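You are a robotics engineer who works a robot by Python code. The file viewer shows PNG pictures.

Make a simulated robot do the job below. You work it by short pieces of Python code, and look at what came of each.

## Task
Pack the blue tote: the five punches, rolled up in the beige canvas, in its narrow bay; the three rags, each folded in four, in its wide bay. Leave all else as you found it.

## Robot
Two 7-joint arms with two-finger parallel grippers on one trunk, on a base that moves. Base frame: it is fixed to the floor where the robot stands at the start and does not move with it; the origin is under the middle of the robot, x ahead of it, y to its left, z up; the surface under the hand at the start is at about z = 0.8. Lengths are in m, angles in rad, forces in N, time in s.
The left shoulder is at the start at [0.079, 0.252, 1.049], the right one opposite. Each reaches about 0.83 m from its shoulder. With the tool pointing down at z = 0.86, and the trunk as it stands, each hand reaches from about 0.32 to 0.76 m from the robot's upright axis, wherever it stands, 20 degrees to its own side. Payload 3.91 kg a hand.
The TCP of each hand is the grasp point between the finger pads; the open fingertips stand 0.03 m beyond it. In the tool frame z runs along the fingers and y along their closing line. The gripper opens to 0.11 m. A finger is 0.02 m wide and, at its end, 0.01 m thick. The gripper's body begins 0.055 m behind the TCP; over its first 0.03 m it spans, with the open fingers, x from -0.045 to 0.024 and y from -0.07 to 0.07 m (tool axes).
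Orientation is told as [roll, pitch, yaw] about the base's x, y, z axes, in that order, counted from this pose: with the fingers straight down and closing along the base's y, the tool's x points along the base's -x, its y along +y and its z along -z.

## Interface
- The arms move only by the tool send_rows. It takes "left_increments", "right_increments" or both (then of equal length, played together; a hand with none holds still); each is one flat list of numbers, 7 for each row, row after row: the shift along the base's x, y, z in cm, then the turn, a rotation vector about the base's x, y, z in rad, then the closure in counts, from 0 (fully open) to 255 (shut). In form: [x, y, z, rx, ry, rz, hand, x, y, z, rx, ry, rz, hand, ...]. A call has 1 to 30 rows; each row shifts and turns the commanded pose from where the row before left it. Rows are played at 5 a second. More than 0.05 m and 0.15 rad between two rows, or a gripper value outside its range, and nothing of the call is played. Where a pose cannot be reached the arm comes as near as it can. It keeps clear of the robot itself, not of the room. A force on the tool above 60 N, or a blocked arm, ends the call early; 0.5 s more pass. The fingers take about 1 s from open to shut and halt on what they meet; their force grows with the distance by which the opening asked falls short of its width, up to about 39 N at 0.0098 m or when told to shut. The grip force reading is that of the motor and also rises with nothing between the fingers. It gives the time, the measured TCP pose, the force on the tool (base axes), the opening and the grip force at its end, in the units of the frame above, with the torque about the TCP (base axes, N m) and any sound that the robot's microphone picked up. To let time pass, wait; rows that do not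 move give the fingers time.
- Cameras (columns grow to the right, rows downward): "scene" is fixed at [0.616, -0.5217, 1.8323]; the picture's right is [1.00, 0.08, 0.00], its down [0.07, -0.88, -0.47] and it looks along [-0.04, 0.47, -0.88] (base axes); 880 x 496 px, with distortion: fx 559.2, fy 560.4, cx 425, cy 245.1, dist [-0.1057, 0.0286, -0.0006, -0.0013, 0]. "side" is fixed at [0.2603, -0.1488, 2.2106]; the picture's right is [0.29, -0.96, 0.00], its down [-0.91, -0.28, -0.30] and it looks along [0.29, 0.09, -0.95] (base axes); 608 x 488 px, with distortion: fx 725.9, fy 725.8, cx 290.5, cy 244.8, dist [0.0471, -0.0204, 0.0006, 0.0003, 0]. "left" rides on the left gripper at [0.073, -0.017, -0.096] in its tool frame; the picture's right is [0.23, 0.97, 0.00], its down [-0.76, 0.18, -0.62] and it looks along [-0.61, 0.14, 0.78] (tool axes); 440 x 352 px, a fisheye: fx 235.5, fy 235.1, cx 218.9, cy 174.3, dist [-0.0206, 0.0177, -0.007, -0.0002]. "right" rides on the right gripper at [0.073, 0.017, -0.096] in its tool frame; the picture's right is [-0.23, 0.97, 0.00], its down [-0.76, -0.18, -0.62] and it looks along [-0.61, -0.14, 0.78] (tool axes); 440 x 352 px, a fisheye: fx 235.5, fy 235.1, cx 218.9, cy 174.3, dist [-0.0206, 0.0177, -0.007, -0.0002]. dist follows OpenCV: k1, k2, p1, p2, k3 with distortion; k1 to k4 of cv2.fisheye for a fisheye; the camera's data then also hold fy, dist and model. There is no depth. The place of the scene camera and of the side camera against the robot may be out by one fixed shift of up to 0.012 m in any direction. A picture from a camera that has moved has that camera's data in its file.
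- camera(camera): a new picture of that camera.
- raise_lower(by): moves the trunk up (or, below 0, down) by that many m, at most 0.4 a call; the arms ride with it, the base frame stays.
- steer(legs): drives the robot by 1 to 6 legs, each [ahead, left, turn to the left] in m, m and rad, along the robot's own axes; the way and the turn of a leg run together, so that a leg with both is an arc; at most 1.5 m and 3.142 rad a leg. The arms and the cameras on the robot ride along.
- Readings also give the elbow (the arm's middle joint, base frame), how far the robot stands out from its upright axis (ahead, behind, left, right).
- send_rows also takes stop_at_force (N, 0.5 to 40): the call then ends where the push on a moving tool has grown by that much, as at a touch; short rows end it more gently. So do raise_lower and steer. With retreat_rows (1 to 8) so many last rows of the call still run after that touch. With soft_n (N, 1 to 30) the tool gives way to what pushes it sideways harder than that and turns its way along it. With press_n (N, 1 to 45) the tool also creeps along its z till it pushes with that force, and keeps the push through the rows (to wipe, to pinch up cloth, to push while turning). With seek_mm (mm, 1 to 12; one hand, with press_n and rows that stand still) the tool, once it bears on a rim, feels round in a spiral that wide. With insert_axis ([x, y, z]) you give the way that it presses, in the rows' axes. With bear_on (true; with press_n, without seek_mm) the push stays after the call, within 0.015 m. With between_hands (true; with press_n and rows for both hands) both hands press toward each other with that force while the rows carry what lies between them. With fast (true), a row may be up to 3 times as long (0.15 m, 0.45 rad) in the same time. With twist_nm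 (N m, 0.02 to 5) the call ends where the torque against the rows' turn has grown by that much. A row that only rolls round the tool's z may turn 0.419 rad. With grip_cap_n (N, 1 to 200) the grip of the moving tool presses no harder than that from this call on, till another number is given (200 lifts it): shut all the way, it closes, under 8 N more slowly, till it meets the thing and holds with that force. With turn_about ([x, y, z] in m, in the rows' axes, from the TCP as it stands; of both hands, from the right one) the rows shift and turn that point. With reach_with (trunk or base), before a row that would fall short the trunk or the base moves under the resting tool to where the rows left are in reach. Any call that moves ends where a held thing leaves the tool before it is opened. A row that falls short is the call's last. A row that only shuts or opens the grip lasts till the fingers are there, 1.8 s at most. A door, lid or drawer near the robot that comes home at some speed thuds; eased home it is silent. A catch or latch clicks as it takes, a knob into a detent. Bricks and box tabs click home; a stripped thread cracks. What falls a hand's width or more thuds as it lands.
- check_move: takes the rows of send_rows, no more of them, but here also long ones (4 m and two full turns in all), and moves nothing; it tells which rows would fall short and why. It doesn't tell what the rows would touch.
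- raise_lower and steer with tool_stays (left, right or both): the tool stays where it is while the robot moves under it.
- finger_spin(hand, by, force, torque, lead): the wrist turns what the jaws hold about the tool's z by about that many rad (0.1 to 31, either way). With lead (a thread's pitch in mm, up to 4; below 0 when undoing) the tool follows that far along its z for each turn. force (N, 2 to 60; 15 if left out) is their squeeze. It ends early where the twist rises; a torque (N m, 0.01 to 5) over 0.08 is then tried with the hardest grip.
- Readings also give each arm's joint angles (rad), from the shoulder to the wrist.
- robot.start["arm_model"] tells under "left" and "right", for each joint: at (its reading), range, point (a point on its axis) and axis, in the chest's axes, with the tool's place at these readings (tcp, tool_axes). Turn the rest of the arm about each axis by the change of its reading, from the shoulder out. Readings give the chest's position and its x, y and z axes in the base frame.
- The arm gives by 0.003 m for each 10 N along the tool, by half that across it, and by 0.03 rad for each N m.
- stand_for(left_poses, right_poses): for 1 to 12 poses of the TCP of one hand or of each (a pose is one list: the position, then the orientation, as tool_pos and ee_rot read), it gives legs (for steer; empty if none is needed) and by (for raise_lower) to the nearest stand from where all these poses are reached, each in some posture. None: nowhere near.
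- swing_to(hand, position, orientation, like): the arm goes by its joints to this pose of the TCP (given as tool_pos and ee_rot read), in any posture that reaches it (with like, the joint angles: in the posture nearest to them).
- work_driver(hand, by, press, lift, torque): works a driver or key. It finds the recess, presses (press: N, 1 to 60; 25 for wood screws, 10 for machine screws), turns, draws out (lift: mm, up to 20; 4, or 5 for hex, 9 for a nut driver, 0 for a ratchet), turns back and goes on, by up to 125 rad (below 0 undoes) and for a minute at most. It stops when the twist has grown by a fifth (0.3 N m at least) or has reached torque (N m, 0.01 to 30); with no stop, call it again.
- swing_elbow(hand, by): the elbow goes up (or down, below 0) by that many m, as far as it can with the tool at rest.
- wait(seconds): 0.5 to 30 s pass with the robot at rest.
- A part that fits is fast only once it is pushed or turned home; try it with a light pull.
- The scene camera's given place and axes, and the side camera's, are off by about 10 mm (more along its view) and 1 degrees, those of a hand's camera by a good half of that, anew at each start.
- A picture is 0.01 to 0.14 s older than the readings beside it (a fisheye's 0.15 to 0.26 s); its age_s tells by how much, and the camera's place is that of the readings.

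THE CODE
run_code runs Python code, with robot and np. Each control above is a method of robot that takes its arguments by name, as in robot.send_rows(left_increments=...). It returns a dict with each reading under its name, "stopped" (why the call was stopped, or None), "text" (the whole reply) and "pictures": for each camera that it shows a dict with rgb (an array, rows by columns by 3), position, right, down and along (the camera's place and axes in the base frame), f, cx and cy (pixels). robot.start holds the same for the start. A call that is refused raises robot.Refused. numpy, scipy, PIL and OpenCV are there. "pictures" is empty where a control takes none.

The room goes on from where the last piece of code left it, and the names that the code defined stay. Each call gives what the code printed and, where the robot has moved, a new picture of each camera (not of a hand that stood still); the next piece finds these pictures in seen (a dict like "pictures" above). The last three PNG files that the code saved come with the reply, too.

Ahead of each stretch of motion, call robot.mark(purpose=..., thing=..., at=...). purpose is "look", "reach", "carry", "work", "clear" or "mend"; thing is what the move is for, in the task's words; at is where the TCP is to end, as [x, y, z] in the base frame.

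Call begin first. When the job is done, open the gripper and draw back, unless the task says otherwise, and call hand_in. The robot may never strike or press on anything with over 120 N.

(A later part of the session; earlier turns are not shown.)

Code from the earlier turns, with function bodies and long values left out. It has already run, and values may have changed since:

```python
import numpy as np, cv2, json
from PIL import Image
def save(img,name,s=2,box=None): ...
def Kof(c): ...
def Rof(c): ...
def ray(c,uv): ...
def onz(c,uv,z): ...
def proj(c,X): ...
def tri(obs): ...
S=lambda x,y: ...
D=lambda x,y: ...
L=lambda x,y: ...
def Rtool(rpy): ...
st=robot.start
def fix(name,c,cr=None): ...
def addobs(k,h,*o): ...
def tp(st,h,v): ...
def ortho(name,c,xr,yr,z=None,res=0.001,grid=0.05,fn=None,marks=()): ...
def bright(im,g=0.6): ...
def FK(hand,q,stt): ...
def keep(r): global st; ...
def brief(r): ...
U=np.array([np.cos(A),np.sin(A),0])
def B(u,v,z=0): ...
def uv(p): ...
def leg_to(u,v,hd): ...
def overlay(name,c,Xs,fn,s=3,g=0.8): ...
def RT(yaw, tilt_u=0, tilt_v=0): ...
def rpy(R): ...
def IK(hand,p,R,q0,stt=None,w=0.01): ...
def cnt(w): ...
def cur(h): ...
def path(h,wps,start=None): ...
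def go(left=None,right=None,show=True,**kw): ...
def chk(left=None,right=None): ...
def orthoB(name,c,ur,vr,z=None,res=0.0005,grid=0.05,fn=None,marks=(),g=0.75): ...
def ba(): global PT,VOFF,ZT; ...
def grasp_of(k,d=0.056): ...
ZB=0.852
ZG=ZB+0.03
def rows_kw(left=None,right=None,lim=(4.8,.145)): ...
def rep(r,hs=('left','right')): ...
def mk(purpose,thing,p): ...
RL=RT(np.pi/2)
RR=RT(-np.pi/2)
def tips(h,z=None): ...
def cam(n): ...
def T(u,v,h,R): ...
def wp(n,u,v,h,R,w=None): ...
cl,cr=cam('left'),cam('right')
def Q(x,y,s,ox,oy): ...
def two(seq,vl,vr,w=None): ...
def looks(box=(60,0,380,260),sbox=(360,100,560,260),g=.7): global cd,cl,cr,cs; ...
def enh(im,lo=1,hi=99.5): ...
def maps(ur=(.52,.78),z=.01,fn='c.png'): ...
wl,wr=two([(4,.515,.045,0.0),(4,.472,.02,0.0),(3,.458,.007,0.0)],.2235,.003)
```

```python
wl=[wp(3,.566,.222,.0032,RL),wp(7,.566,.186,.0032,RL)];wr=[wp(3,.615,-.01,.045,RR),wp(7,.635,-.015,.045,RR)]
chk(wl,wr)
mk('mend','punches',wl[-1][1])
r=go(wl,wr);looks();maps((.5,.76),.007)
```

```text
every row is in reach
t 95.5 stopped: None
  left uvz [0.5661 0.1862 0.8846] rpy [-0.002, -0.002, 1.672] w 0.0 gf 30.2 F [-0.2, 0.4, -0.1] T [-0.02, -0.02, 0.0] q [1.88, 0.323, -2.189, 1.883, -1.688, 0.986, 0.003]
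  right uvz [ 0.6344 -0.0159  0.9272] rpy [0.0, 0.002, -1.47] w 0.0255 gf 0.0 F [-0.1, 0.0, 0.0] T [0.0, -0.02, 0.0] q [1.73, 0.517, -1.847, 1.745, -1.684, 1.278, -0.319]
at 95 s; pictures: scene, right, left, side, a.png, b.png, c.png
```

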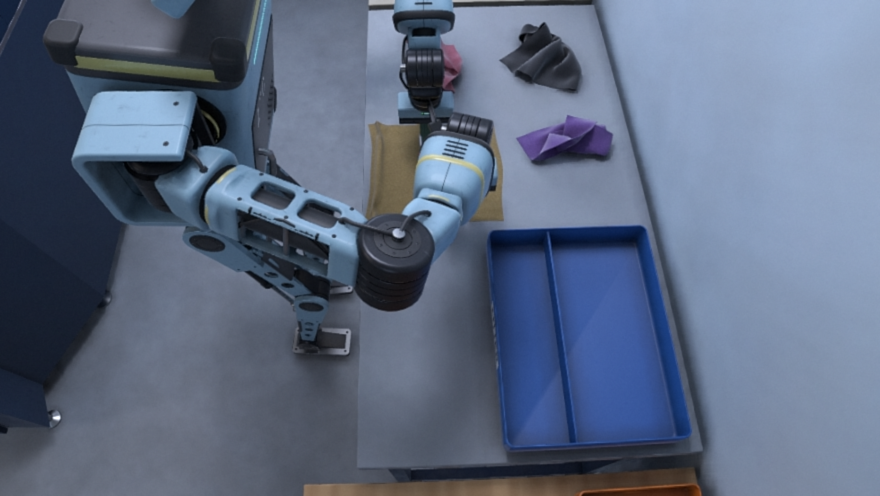

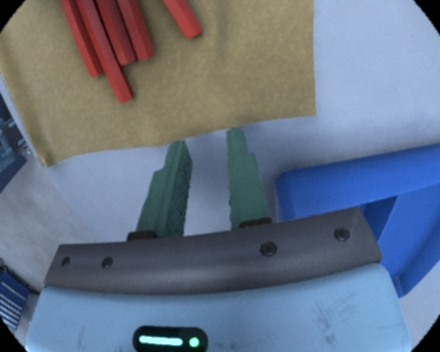

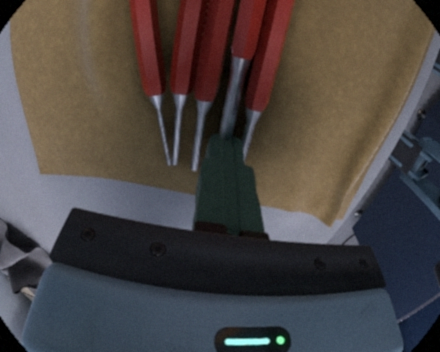

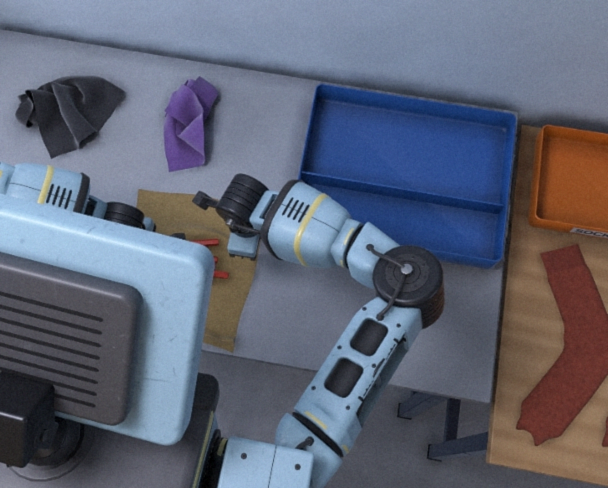

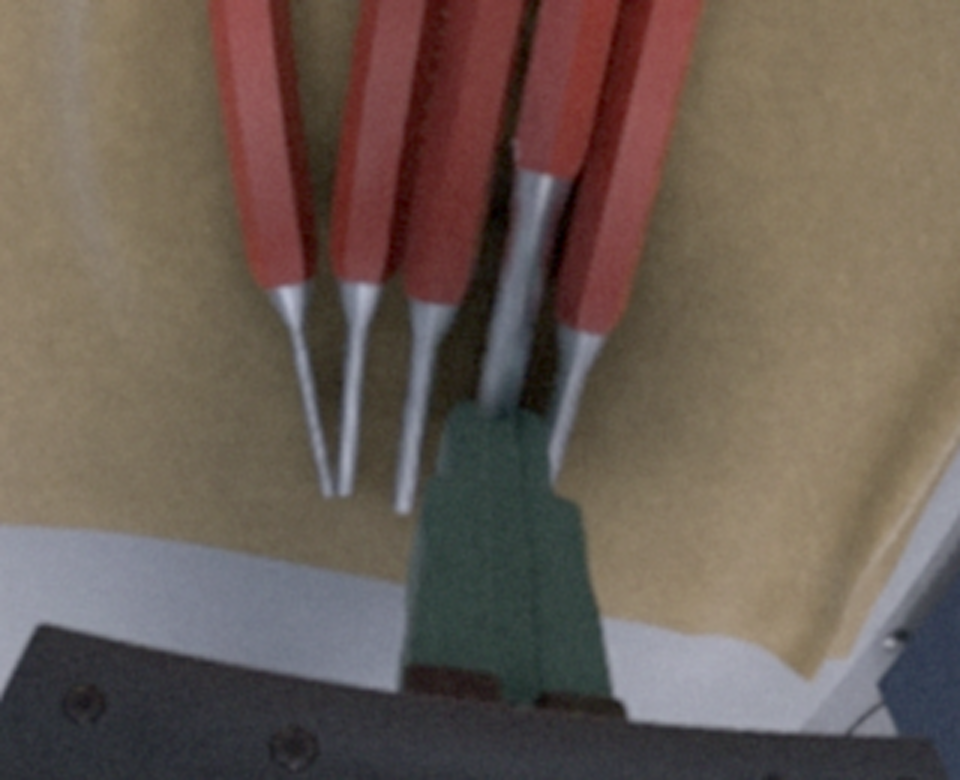

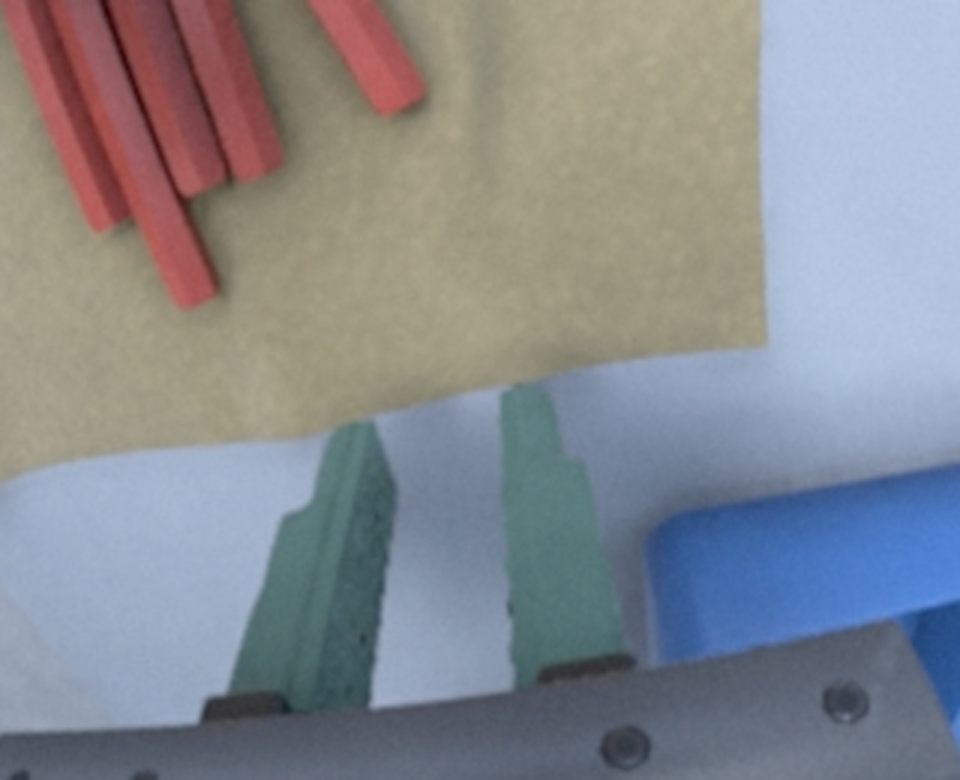

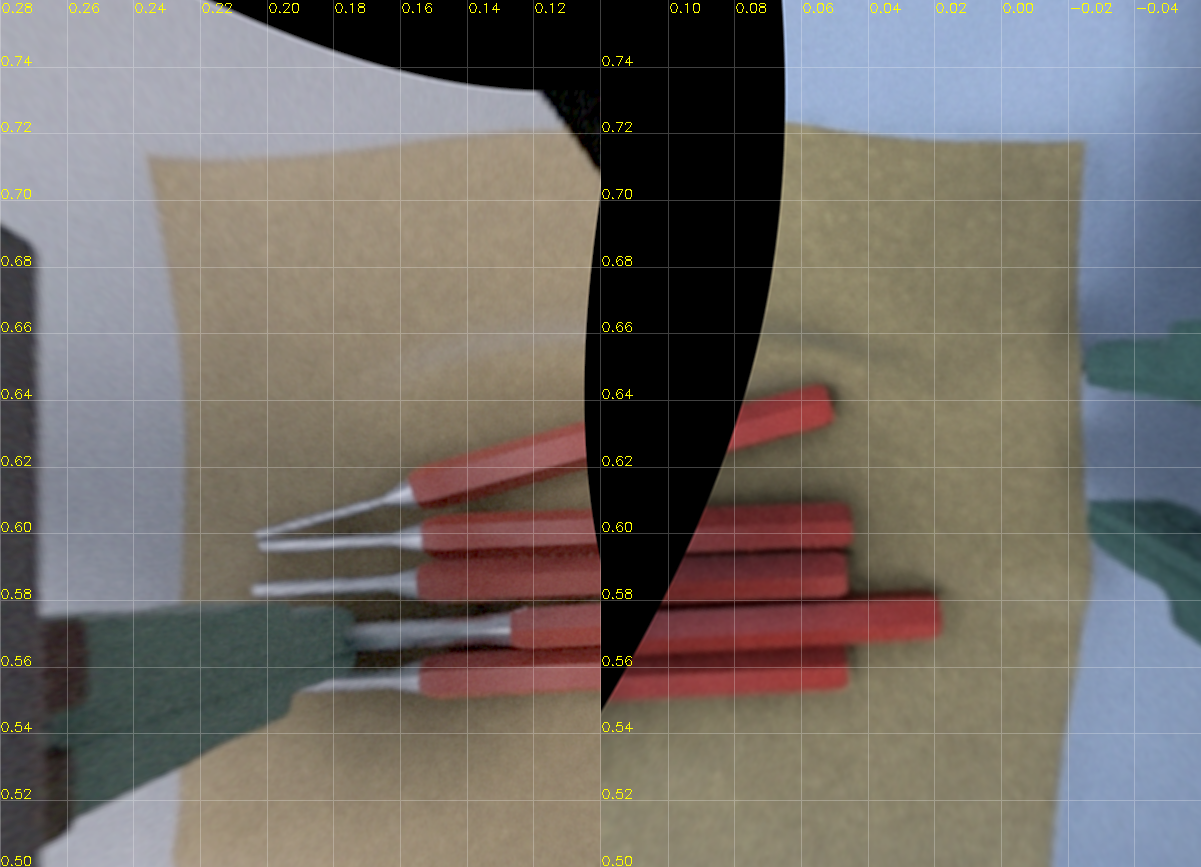

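```python
R4=RT(-np.pi/2+.255)
wl=[wp(2,.567,.205,.02,RL),wp(6,.66,.30,.08,RL,.026),wp(3,.66,.30,.08,RL)]
wr=[wp(2,.635,-.01,.045,RR,.021),wp(6,.6367,.0617,.025,R4),wp(3,.6367,.0617,.0035,R4)]
mk('mend','punch',wr[-1][1])
r=go(wl,wr)
cr=cam('right');orthoB('right',cr,(.54,.68),(-.01,.17),z=ZB+.007,res=.0002,fn='b.png',grid=.02,marks=tips('right'));
```

```text
t 98.1 stopped: None
  left uvz [0.6602 0.2999 0.9625] rpy [-0.004, 0.0, 1.671] w 0.0263 gf 0.1 F [0.0, 0.1, -0.2] T [-0.02, 0.0, -0.01] q [2.037, 0.6, -2.155, 1.747, -1.445, 1.1, -0.511]
  right uvz [0.6371 0.0627 0.8861] rpy [0.002, -0.005, -1.218] w 0.0213 gf 0.0 F [-0.2, -0.1, 0.3] T [0.02, -0.02, 0.01] q [1.648, 0.278, -1.855, 1.55, -1.723, 1.248, -0.504]
at 98 s; pictures: scene, right, left, side, b.png
```

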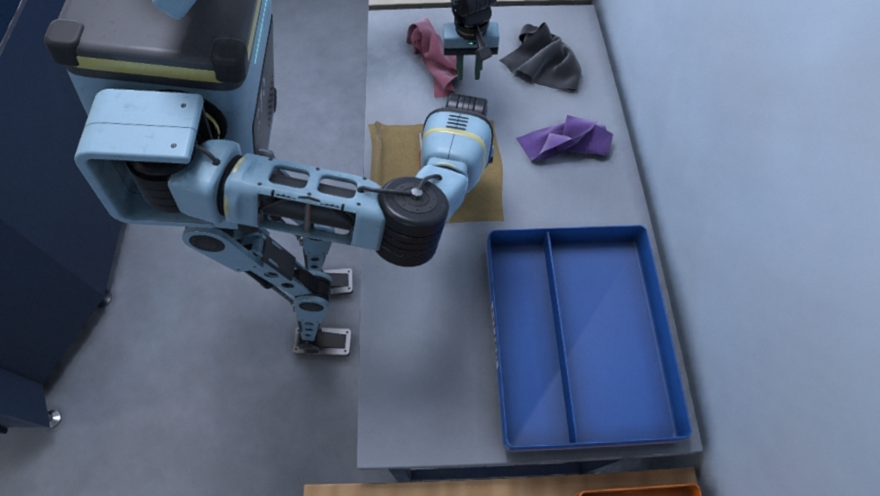

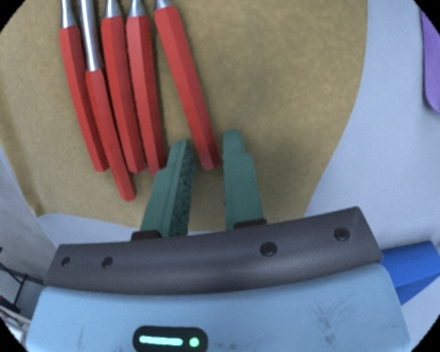

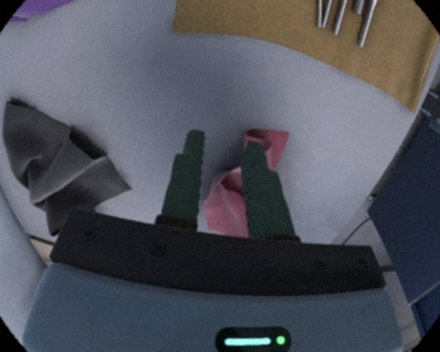

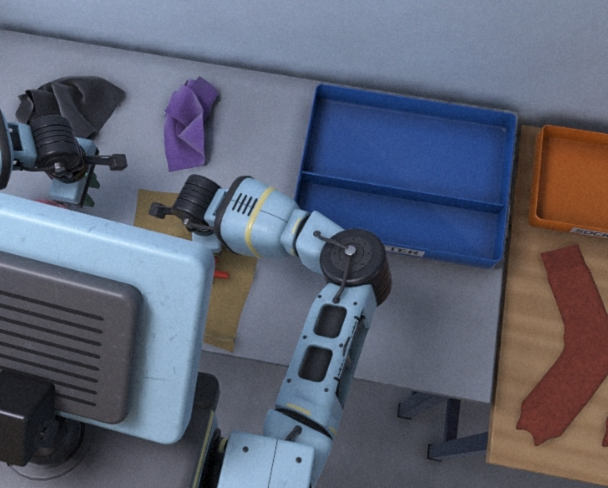

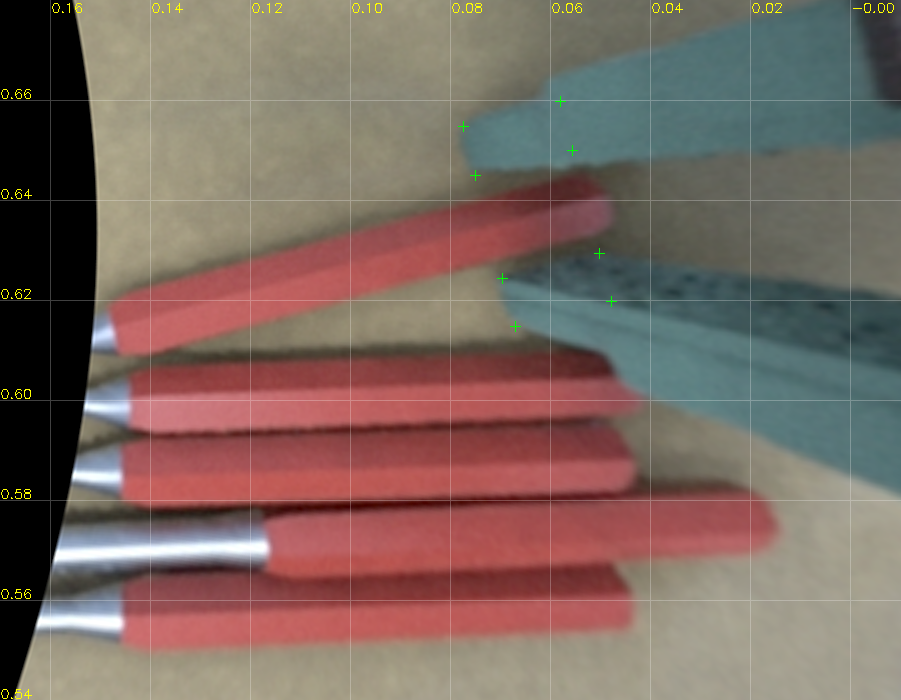

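```python
go(right=[(1,None,None,0.0),(2,None,None,0.0)])
assert .010<st['right_width']<.016
R4b=RT(-np.pi/2+.027,0,-.1)
mk('mend','punch',T(.620,.031,.0045,R4b))
go(right=[wp(2,.638,.058,.010,R4),wp(4,.623,.031,.009,R4b),wp(2,.6203,.031,.0045,R4b)])
go(right=[(2,None,None,.021)],show=False)
R5=RT(-np.pi/2+.045)
mk('mend','punch',T(.5755,.028,.0035,R5))
go(right=[wp(2,.620,.029,.024,R4b),wp(3,.5755,.027,.024,R5,.024),wp(3,.5755,.028,.0035,R5)])
cr=cam('right');orthoB('right',cr,(.54,.68),(-.01,.17),z=ZB+.007,res=.0002,fn='b.png',grid=.02,marks=tips('right'));
```

```text
t 99.0 stopped: None
  right uvz [0.6373 0.0627 0.8852] rpy [0.002, -0.005, -1.218] w 0.0127 gf 39.0 F [-0.4, 0.3, 0.7] T [-0.06, -0.05, 0.01] q [1.646, 0.276, -1.857, 1.548, -1.723, 1.246, -0.504]
t 101.0 stopped: None
  right uvz [0.6167 0.0301 0.8867] rpy [0.101, -0.002, -1.44] w 0.0127 gf 38.9 F [-0.3, 0.2, -1.3] T [-0.06, -0.03, 0.0] q [1.669, 0.4, -1.902, 1.766, -1.88, 1.208, -0.143]
t 103.8 stopped: None
  right uvz [0.576  0.0279 0.8851] rpy [0.002, -0.003, -1.429] w 0.0242 gf 0.1 F [-0.7, 0.1, 0.3] T [-0.01, -0.09, 0.01] q [1.649, 0.422, -1.894, 1.848, -1.822, 1.248, -0.122]
at 104 s; pictures: scene, right, side, b.png
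```

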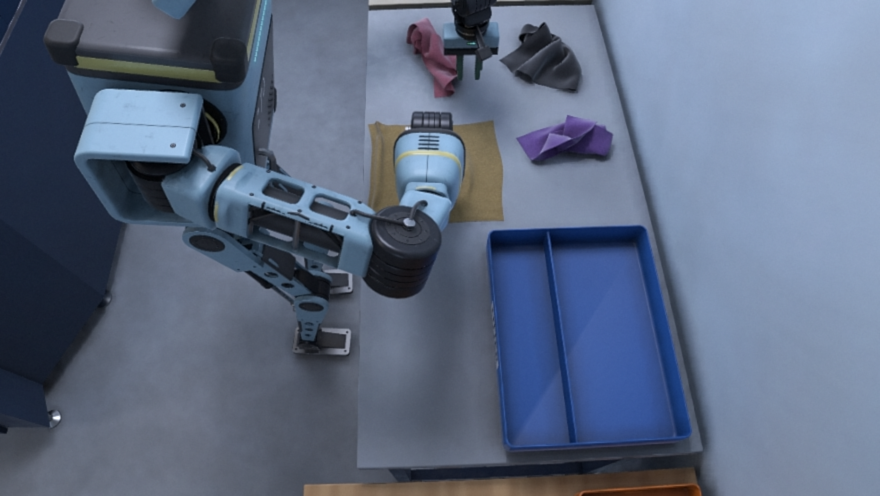

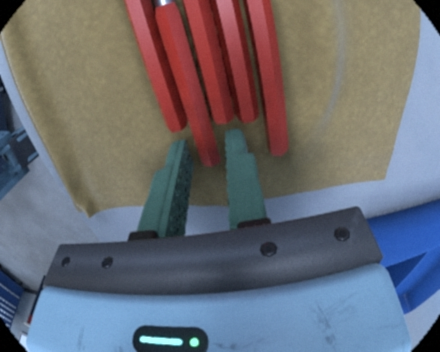

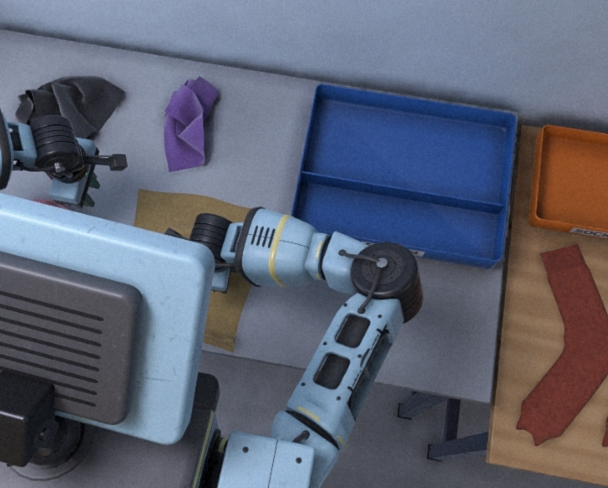

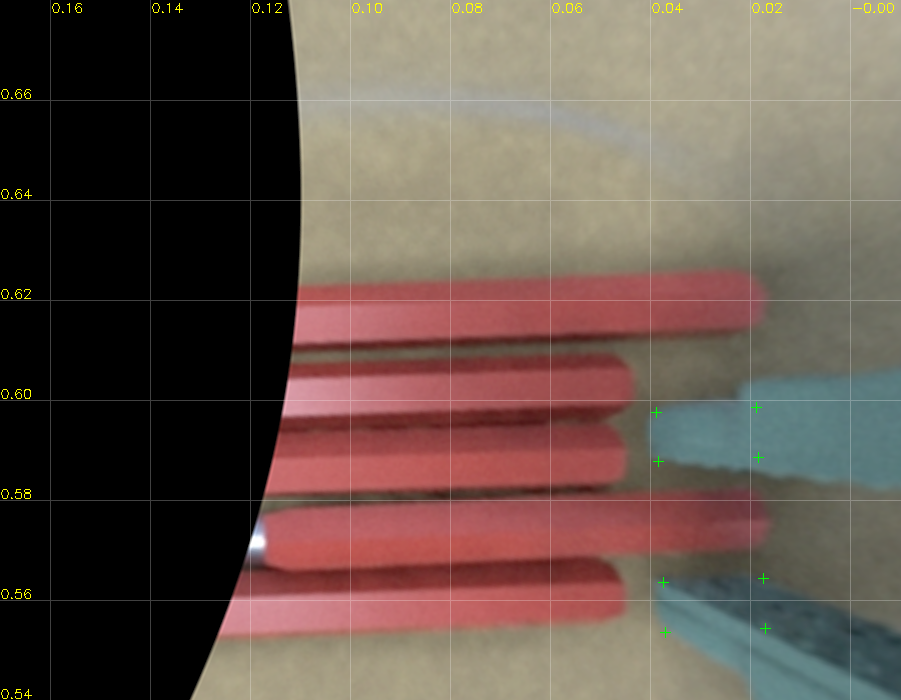

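```python
go(right=[(1,None,None,0.0),(2,None,None,0.0)])
assert .010<st['right_width']<.016
R5b=RT(-np.pi/2+.025)
mk('mend','punch',T(.5952,.058,.015,R5b))
go(right=[wp(4,.576,.028,.024,R5),wp(4,.5952,.058,.024,R5b),wp(2,.5952,.058,.0185,R5b)],show=False)
go(right=[wp(2,.5952,.058,.0145,R5b)],stop_at_force=1.5)
cr=cam('right');orthoB('right',cr,(.54,.68),(-.01,.17),z=ZB+.012,res=.0002,fn='b.png',grid=.02,marks=tips('right'));
```

```text
t 104.8 stopped: None
  right uvz [0.5759 0.028  0.8851] rpy [0.002, -0.003, -1.429] w 0.0127 gf 39.1 F [-0.8, 0.1, 0.5] T [-0.03, -0.08, 0.01] q [1.649, 0.422, -1.894, 1.848, -1.822, 1.25, -0.122]
t 108.4 stopped: stopped in row 2 (right hand): the force on the tool changed by as much as was asked; the commanded pose now lies on the row's line, as far along as the tool got
  right uvz [0.5952 0.0574 0.8969] rpy [0.002, 0.004, -1.447] w 0.0127 gf 38.6 F [-0.2, -0.2, 0.0] T [0.0, -0.05, 0.0] q [1.665, 0.337, -1.868, 1.744, -1.763, 1.258, -0.14]
at 108 s; pictures: scene, right, side, b.png
```

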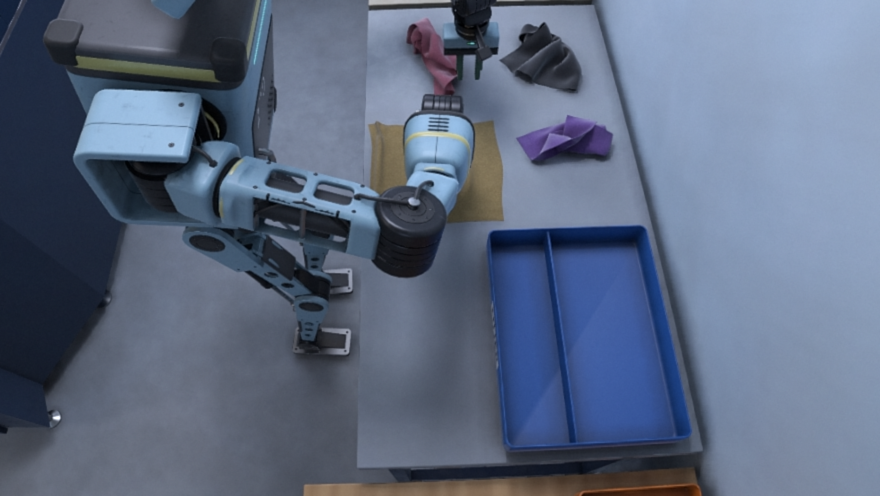

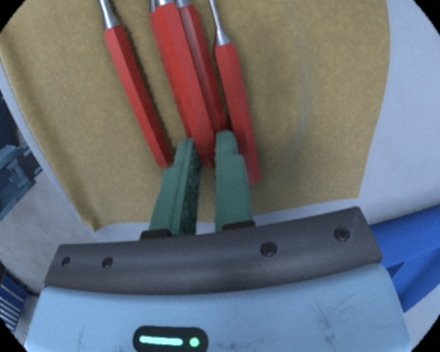

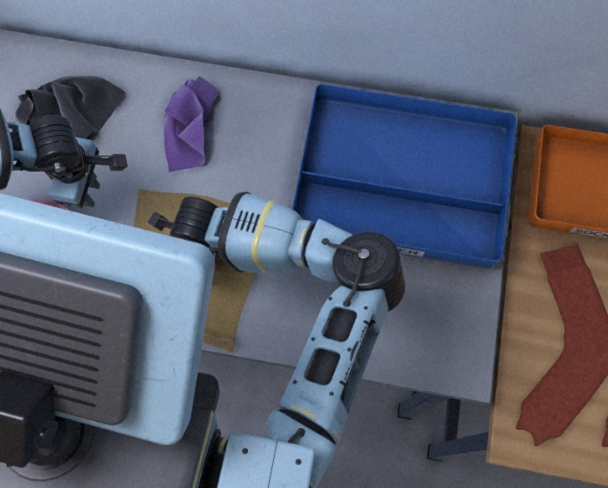

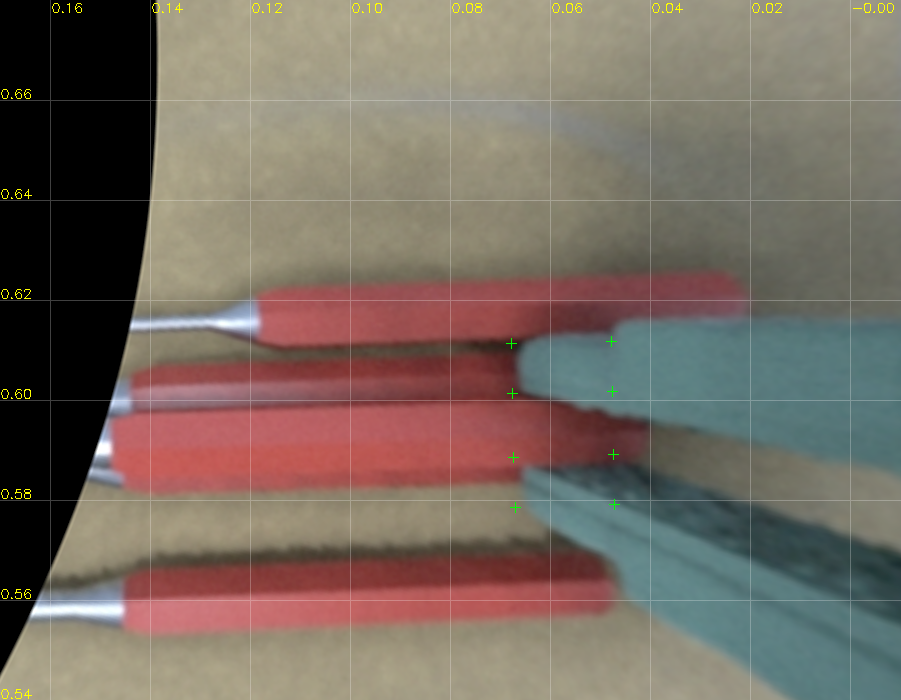

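```python
go(right=[(2,None,None,.020)],show=False)
R2=RT(-np.pi/2+.035)
mk('mend','punch',T(.560,.056,.0035,R2))
go(right=[wp(3,.5952,.056,.036,R5b),wp(3,.560,.055,.034,R2),wp(3,.5598,.056,.019,R2),(1,None,None,None)])
cr=cam('right');orthoB('right',cr,(.54,.68),(-.01,.17),z=ZB+.007,res=.0002,fn='b.png',grid=.02,marks=tips('right'));
```

```text
t 111.3 stopped: None
  right uvz [0.5591 0.0561 0.9003] rpy [-0.004, -0.003, -1.433] w 0.02 gf 0.0 F [0.0, -0.7, 0.3] T [0.09, 0.01, 0.0] q [1.663, 0.356, -1.874, 1.873, -1.799, 1.283, -0.04]
at 111 s; pictures: scene, right, side, b.png
```

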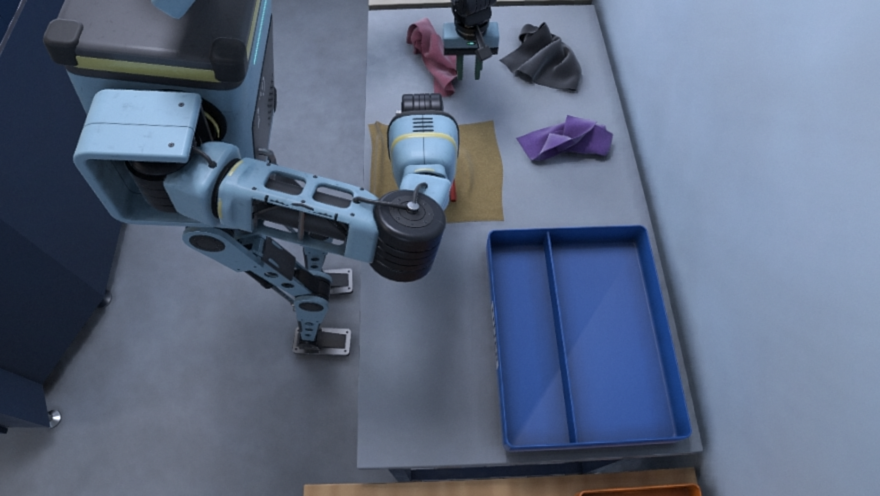

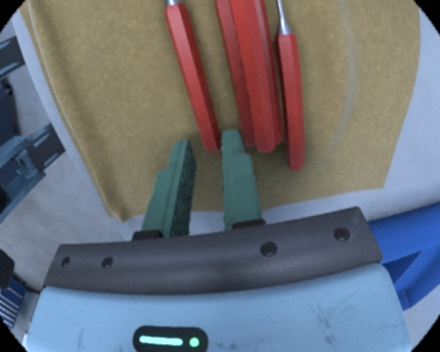

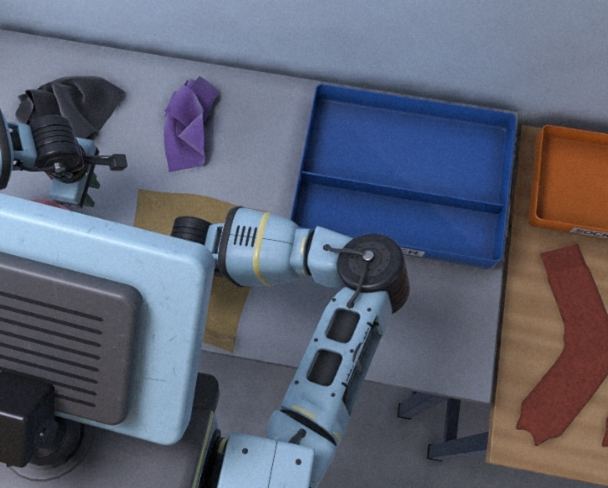

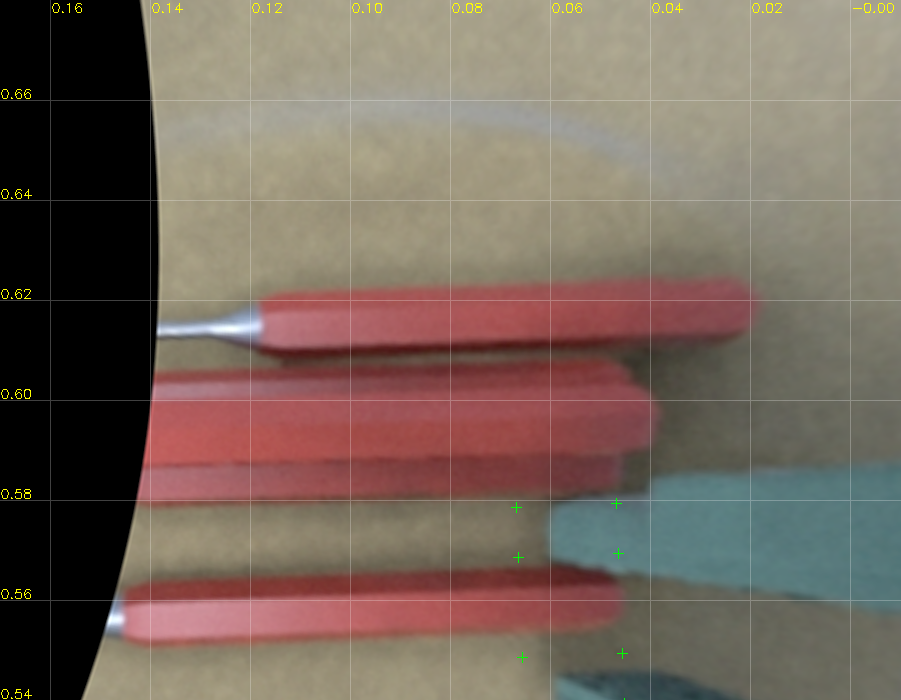

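```python
go(right=[wp(3,.5593,.056,.0035,R2)],show=False)
go(right=[(1,None,None,0.0),(2,None,None,0.0)])
assert .010<st['right_width']<.016
mk('mend','punch',T(.6105,.031,.015,R5b))
go(right=[wp(4,.560,.05,.038,R2),wp(5,.611,.031,.036,R5b),wp(3,.6108,.031,.019,R5b)],show=False)
go(right=[wp(2,.6108,.031,.0145,R5b)],stop_at_force=1.2)
cr=cam('right');orthoB('right',cr,(.54,.68),(-.01,.17),z=ZB+.018,res=.0002,fn='b.png',grid=.02,marks=tips('right'));
```

```text
t 113.3 stopped: None
  right uvz [0.5597 0.056  0.886 ] rpy [-0.002, 0.004, -1.433] w 0.0127 gf 38.5 F [0.2, -0.4, 0.7] T [0.03, -0.01, -0.01] q [1.637, 0.354, -1.887, 1.854, -1.827, 1.258, -0.047]
t 117.2 stopped: stopped in row 2 (right hand): the force on the tool changed by as much as was asked; the commanded pose now lies on the row's line, as far along as the tool got
  right uvz [0.6109 0.0315 0.8979] rpy [0.0, -0.002, -1.445] w 0.0127 gf 39.3 F [-0.5, -0.3, -1.0] T [0.0, -0.08, 0.0] q [1.669, 0.396, -1.862, 1.73, -1.751, 1.257, -0.216]
at 117 s; pictures: scene, right, side, b.png
```

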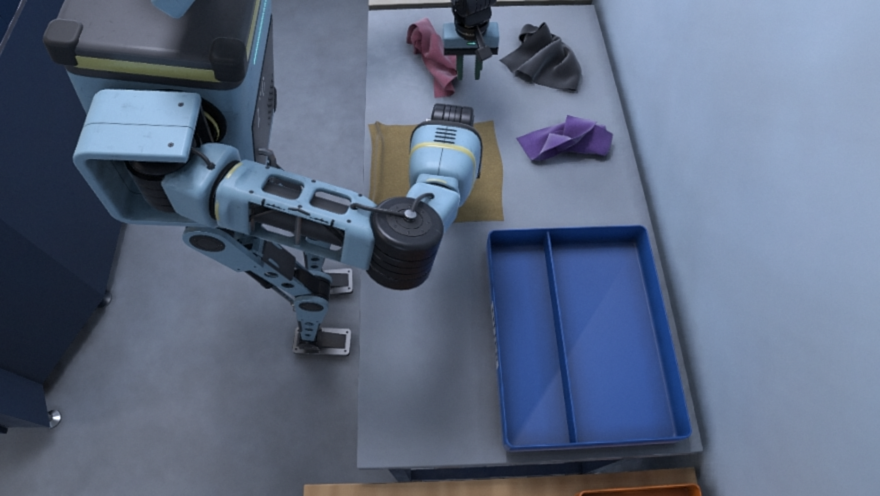

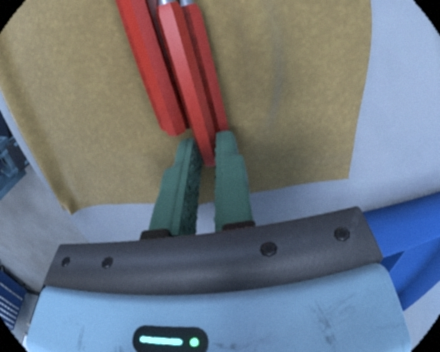

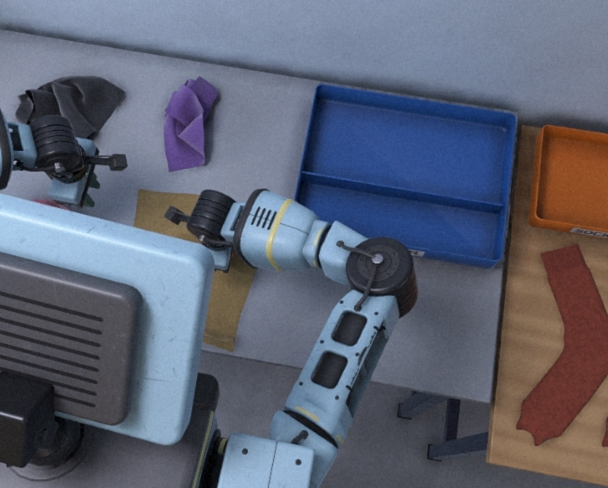

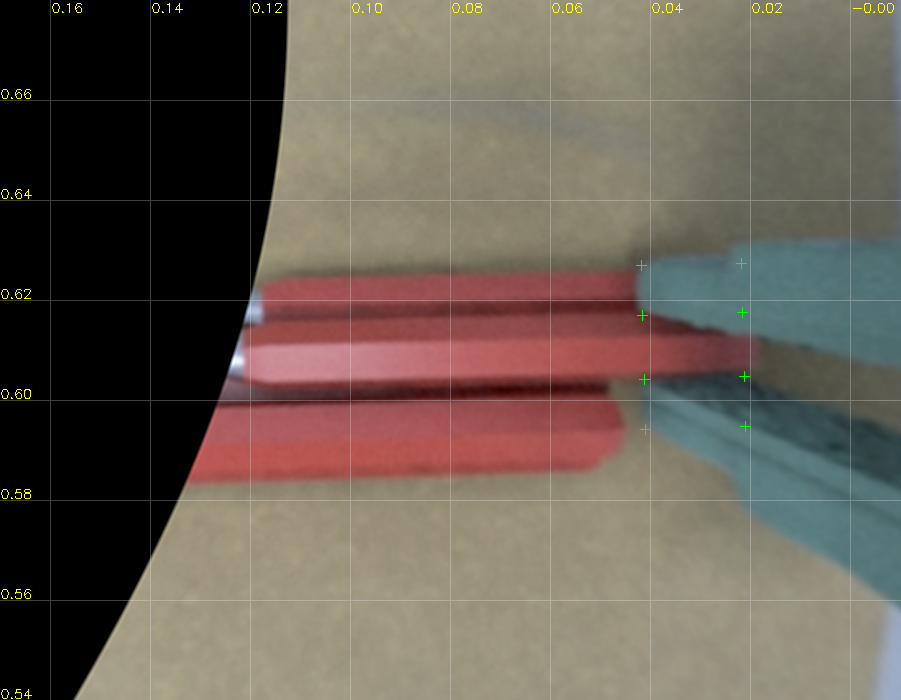

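```python
mk('clear','punch',T(.612,.02,.04,RR))
go(right=[(2,None,None,.020)],show=False)
wr=[wp(2,.611,.024,.036,R5b),wp(5,.70,.0,.03,RR),wp(2,.705,.0,.012,RR,.02)]
wl=[wp(2,.67,.285,.07,RL),wp(5,.70,.222,.03,RL,.02),wp(2,.701,.220,.012,RL)]
mk('reach','beige canvas',wr[-1][1])
go(wl,wr);looks()
a=orthoB('left',cl,(.56,.76),(.10,.28),z=ZB+.001,res=.0003,grid=.02,g=.6,marks=tips('left'))
b=orthoB('right',cr,(.56,.76),(-.06,.12),z=ZB+.001,res=.0003,grid=.02,g=1,marks=tips('right'))
Image.fromarray(np.hstack([a,b])).save('b.png')
```

```text
t 120.2 stopped: None
  left uvz [0.7013 0.2196 0.894 ] rpy [0.0, -0.004, 1.671] w 0.0203 gf 0.0 F [0.1, 0.1, -0.1] T [-0.02, 0.02, -0.01] q [1.826, 0.312, -2.108, 1.389, -1.438, 1.061, -0.534]
  right uvz [ 0.705  -0.0001  0.8949] rpy [-0.002, -0.002, -1.471] w 0.02 gf 0.0 F [0.2, -0.3, 0.0] T [0.04, 0.04, -0.01] q [1.646, 0.354, -1.81, 1.358, -1.653, 1.258, -0.539]
at 120 s; pictures: scene, right, left, side, a.png, c.png, b.png
```

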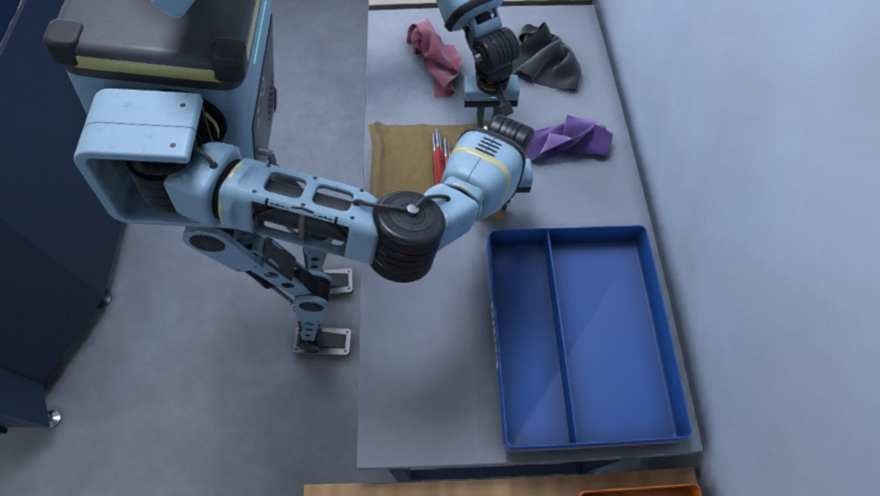

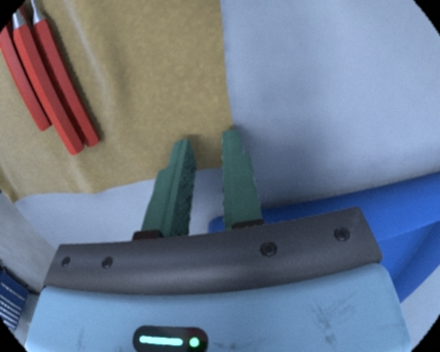

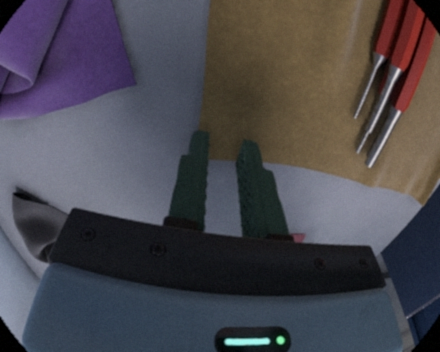

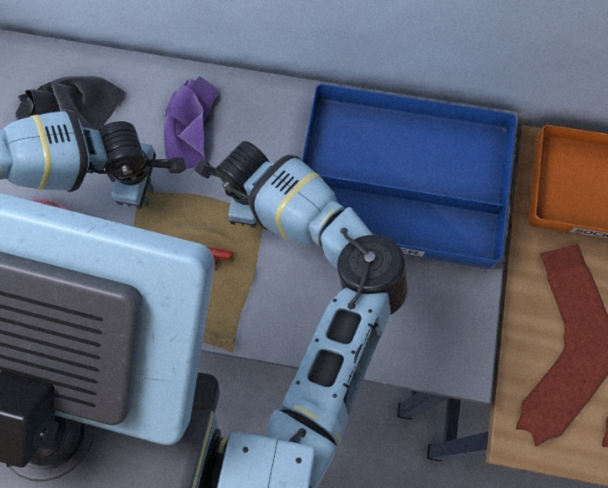

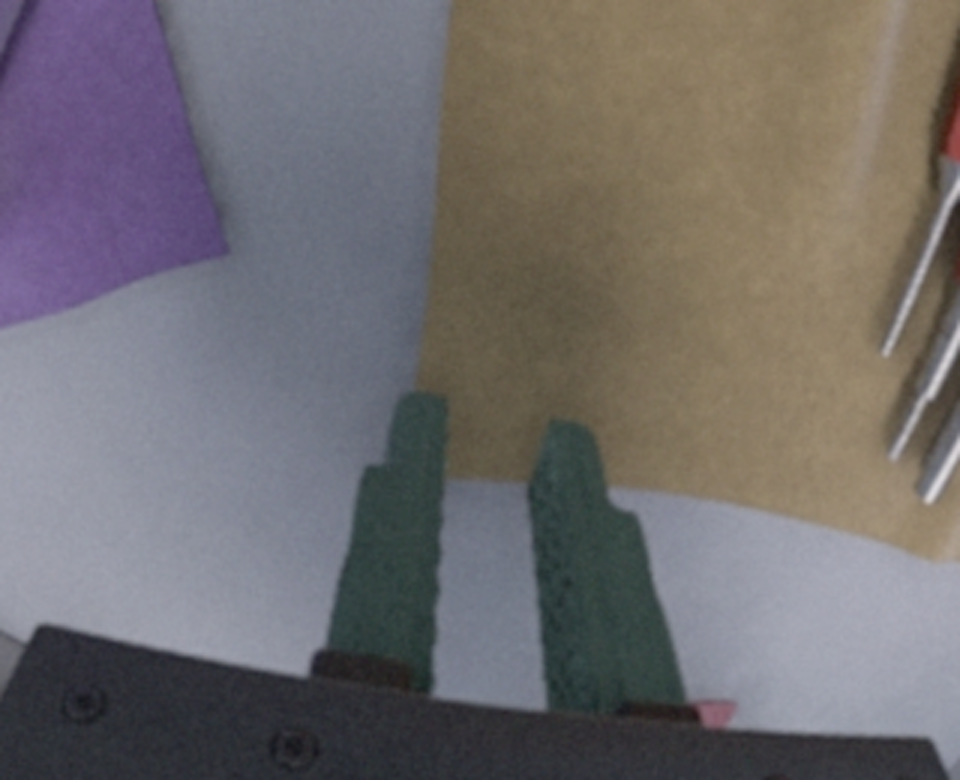

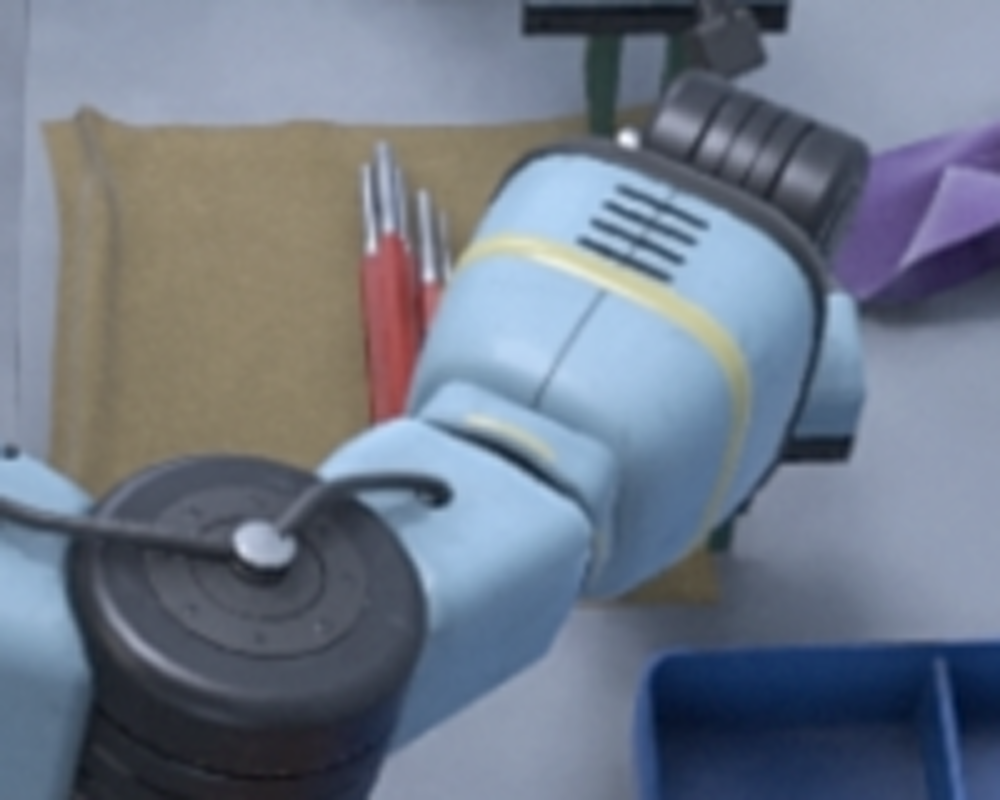

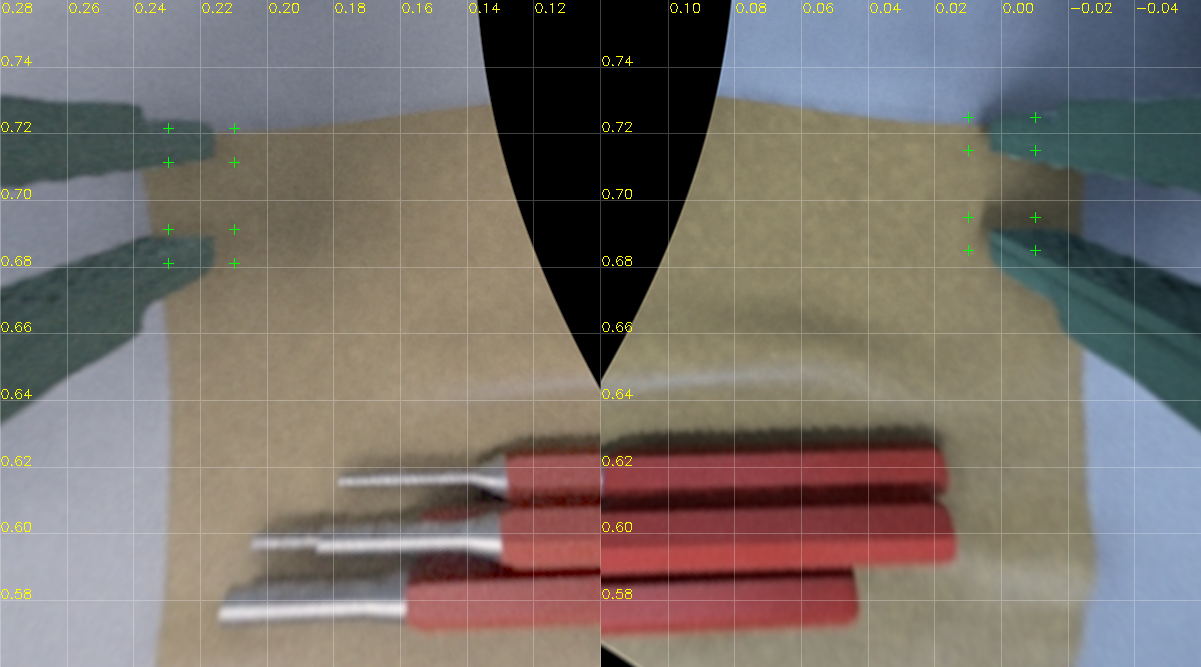

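```python
go([wp(2,.7065,.220,.0025,RL)],[wp(2,.7085,.0,.0025,RR)],show=False)
r=go([(2,None,None,None)],[(2,None,None,None)],press_n=3)
pl,pr=cur('left')[0],cur('right')[0]
r=go([(1,pl-.001*U,None,.008),(3,pl-.008*U,None,0.0),(1,None,None,None)],[(1,pr-.001*U,None,.008),(3,pr-.008*U,None,0.0),(1,None,None,None)],press_n=3)
looks()
```

```text
t 121.8 stopped: None
  left uvz [0.7059 0.2204 0.8827] rpy [-0.002, 0.005, 1.67] w 0.0203 gf 0.2 F [0.2, 0.5, 2.6] T [-0.02, 0.06, 0.0] q [1.796, 0.304, -2.107, 1.347, -1.44, 1.045, -0.562]
  right uvz [0.7079 0.     0.8844] rpy [0.0, 0.0, -1.471] w 0.02 gf 0.0 F [0.4, 0.2, 2.1] T [0.0, 0.0, 0.0] q [1.627, 0.342, -1.813, 1.323, -1.66, 1.243, -0.557]
t 123.0 stopped: None
  left uvz [0.6984 0.22   0.8825] rpy [-0.003, 0.005, 1.67] w 0.0 gf 0.3 F [0.9, -0.4, 3.8] T [-0.01, 0.0, -0.01] q [1.803, 0.314, -2.114, 1.386, -1.454, 1.037, -0.531]
  right uvz [0.6999 0.0005 0.8845] rpy [0.002, 0.0, -1.471] w 0.0 gf 4.7 F [0.7, -0.2, 2.8] T [0.06, 0.01, -0.01] q [1.628, 0.356, -1.817, 1.367, -1.672, 1.241, -0.525]
at 123 s; pictures: scene, right, left, side, a.png, b.png, c.png
```

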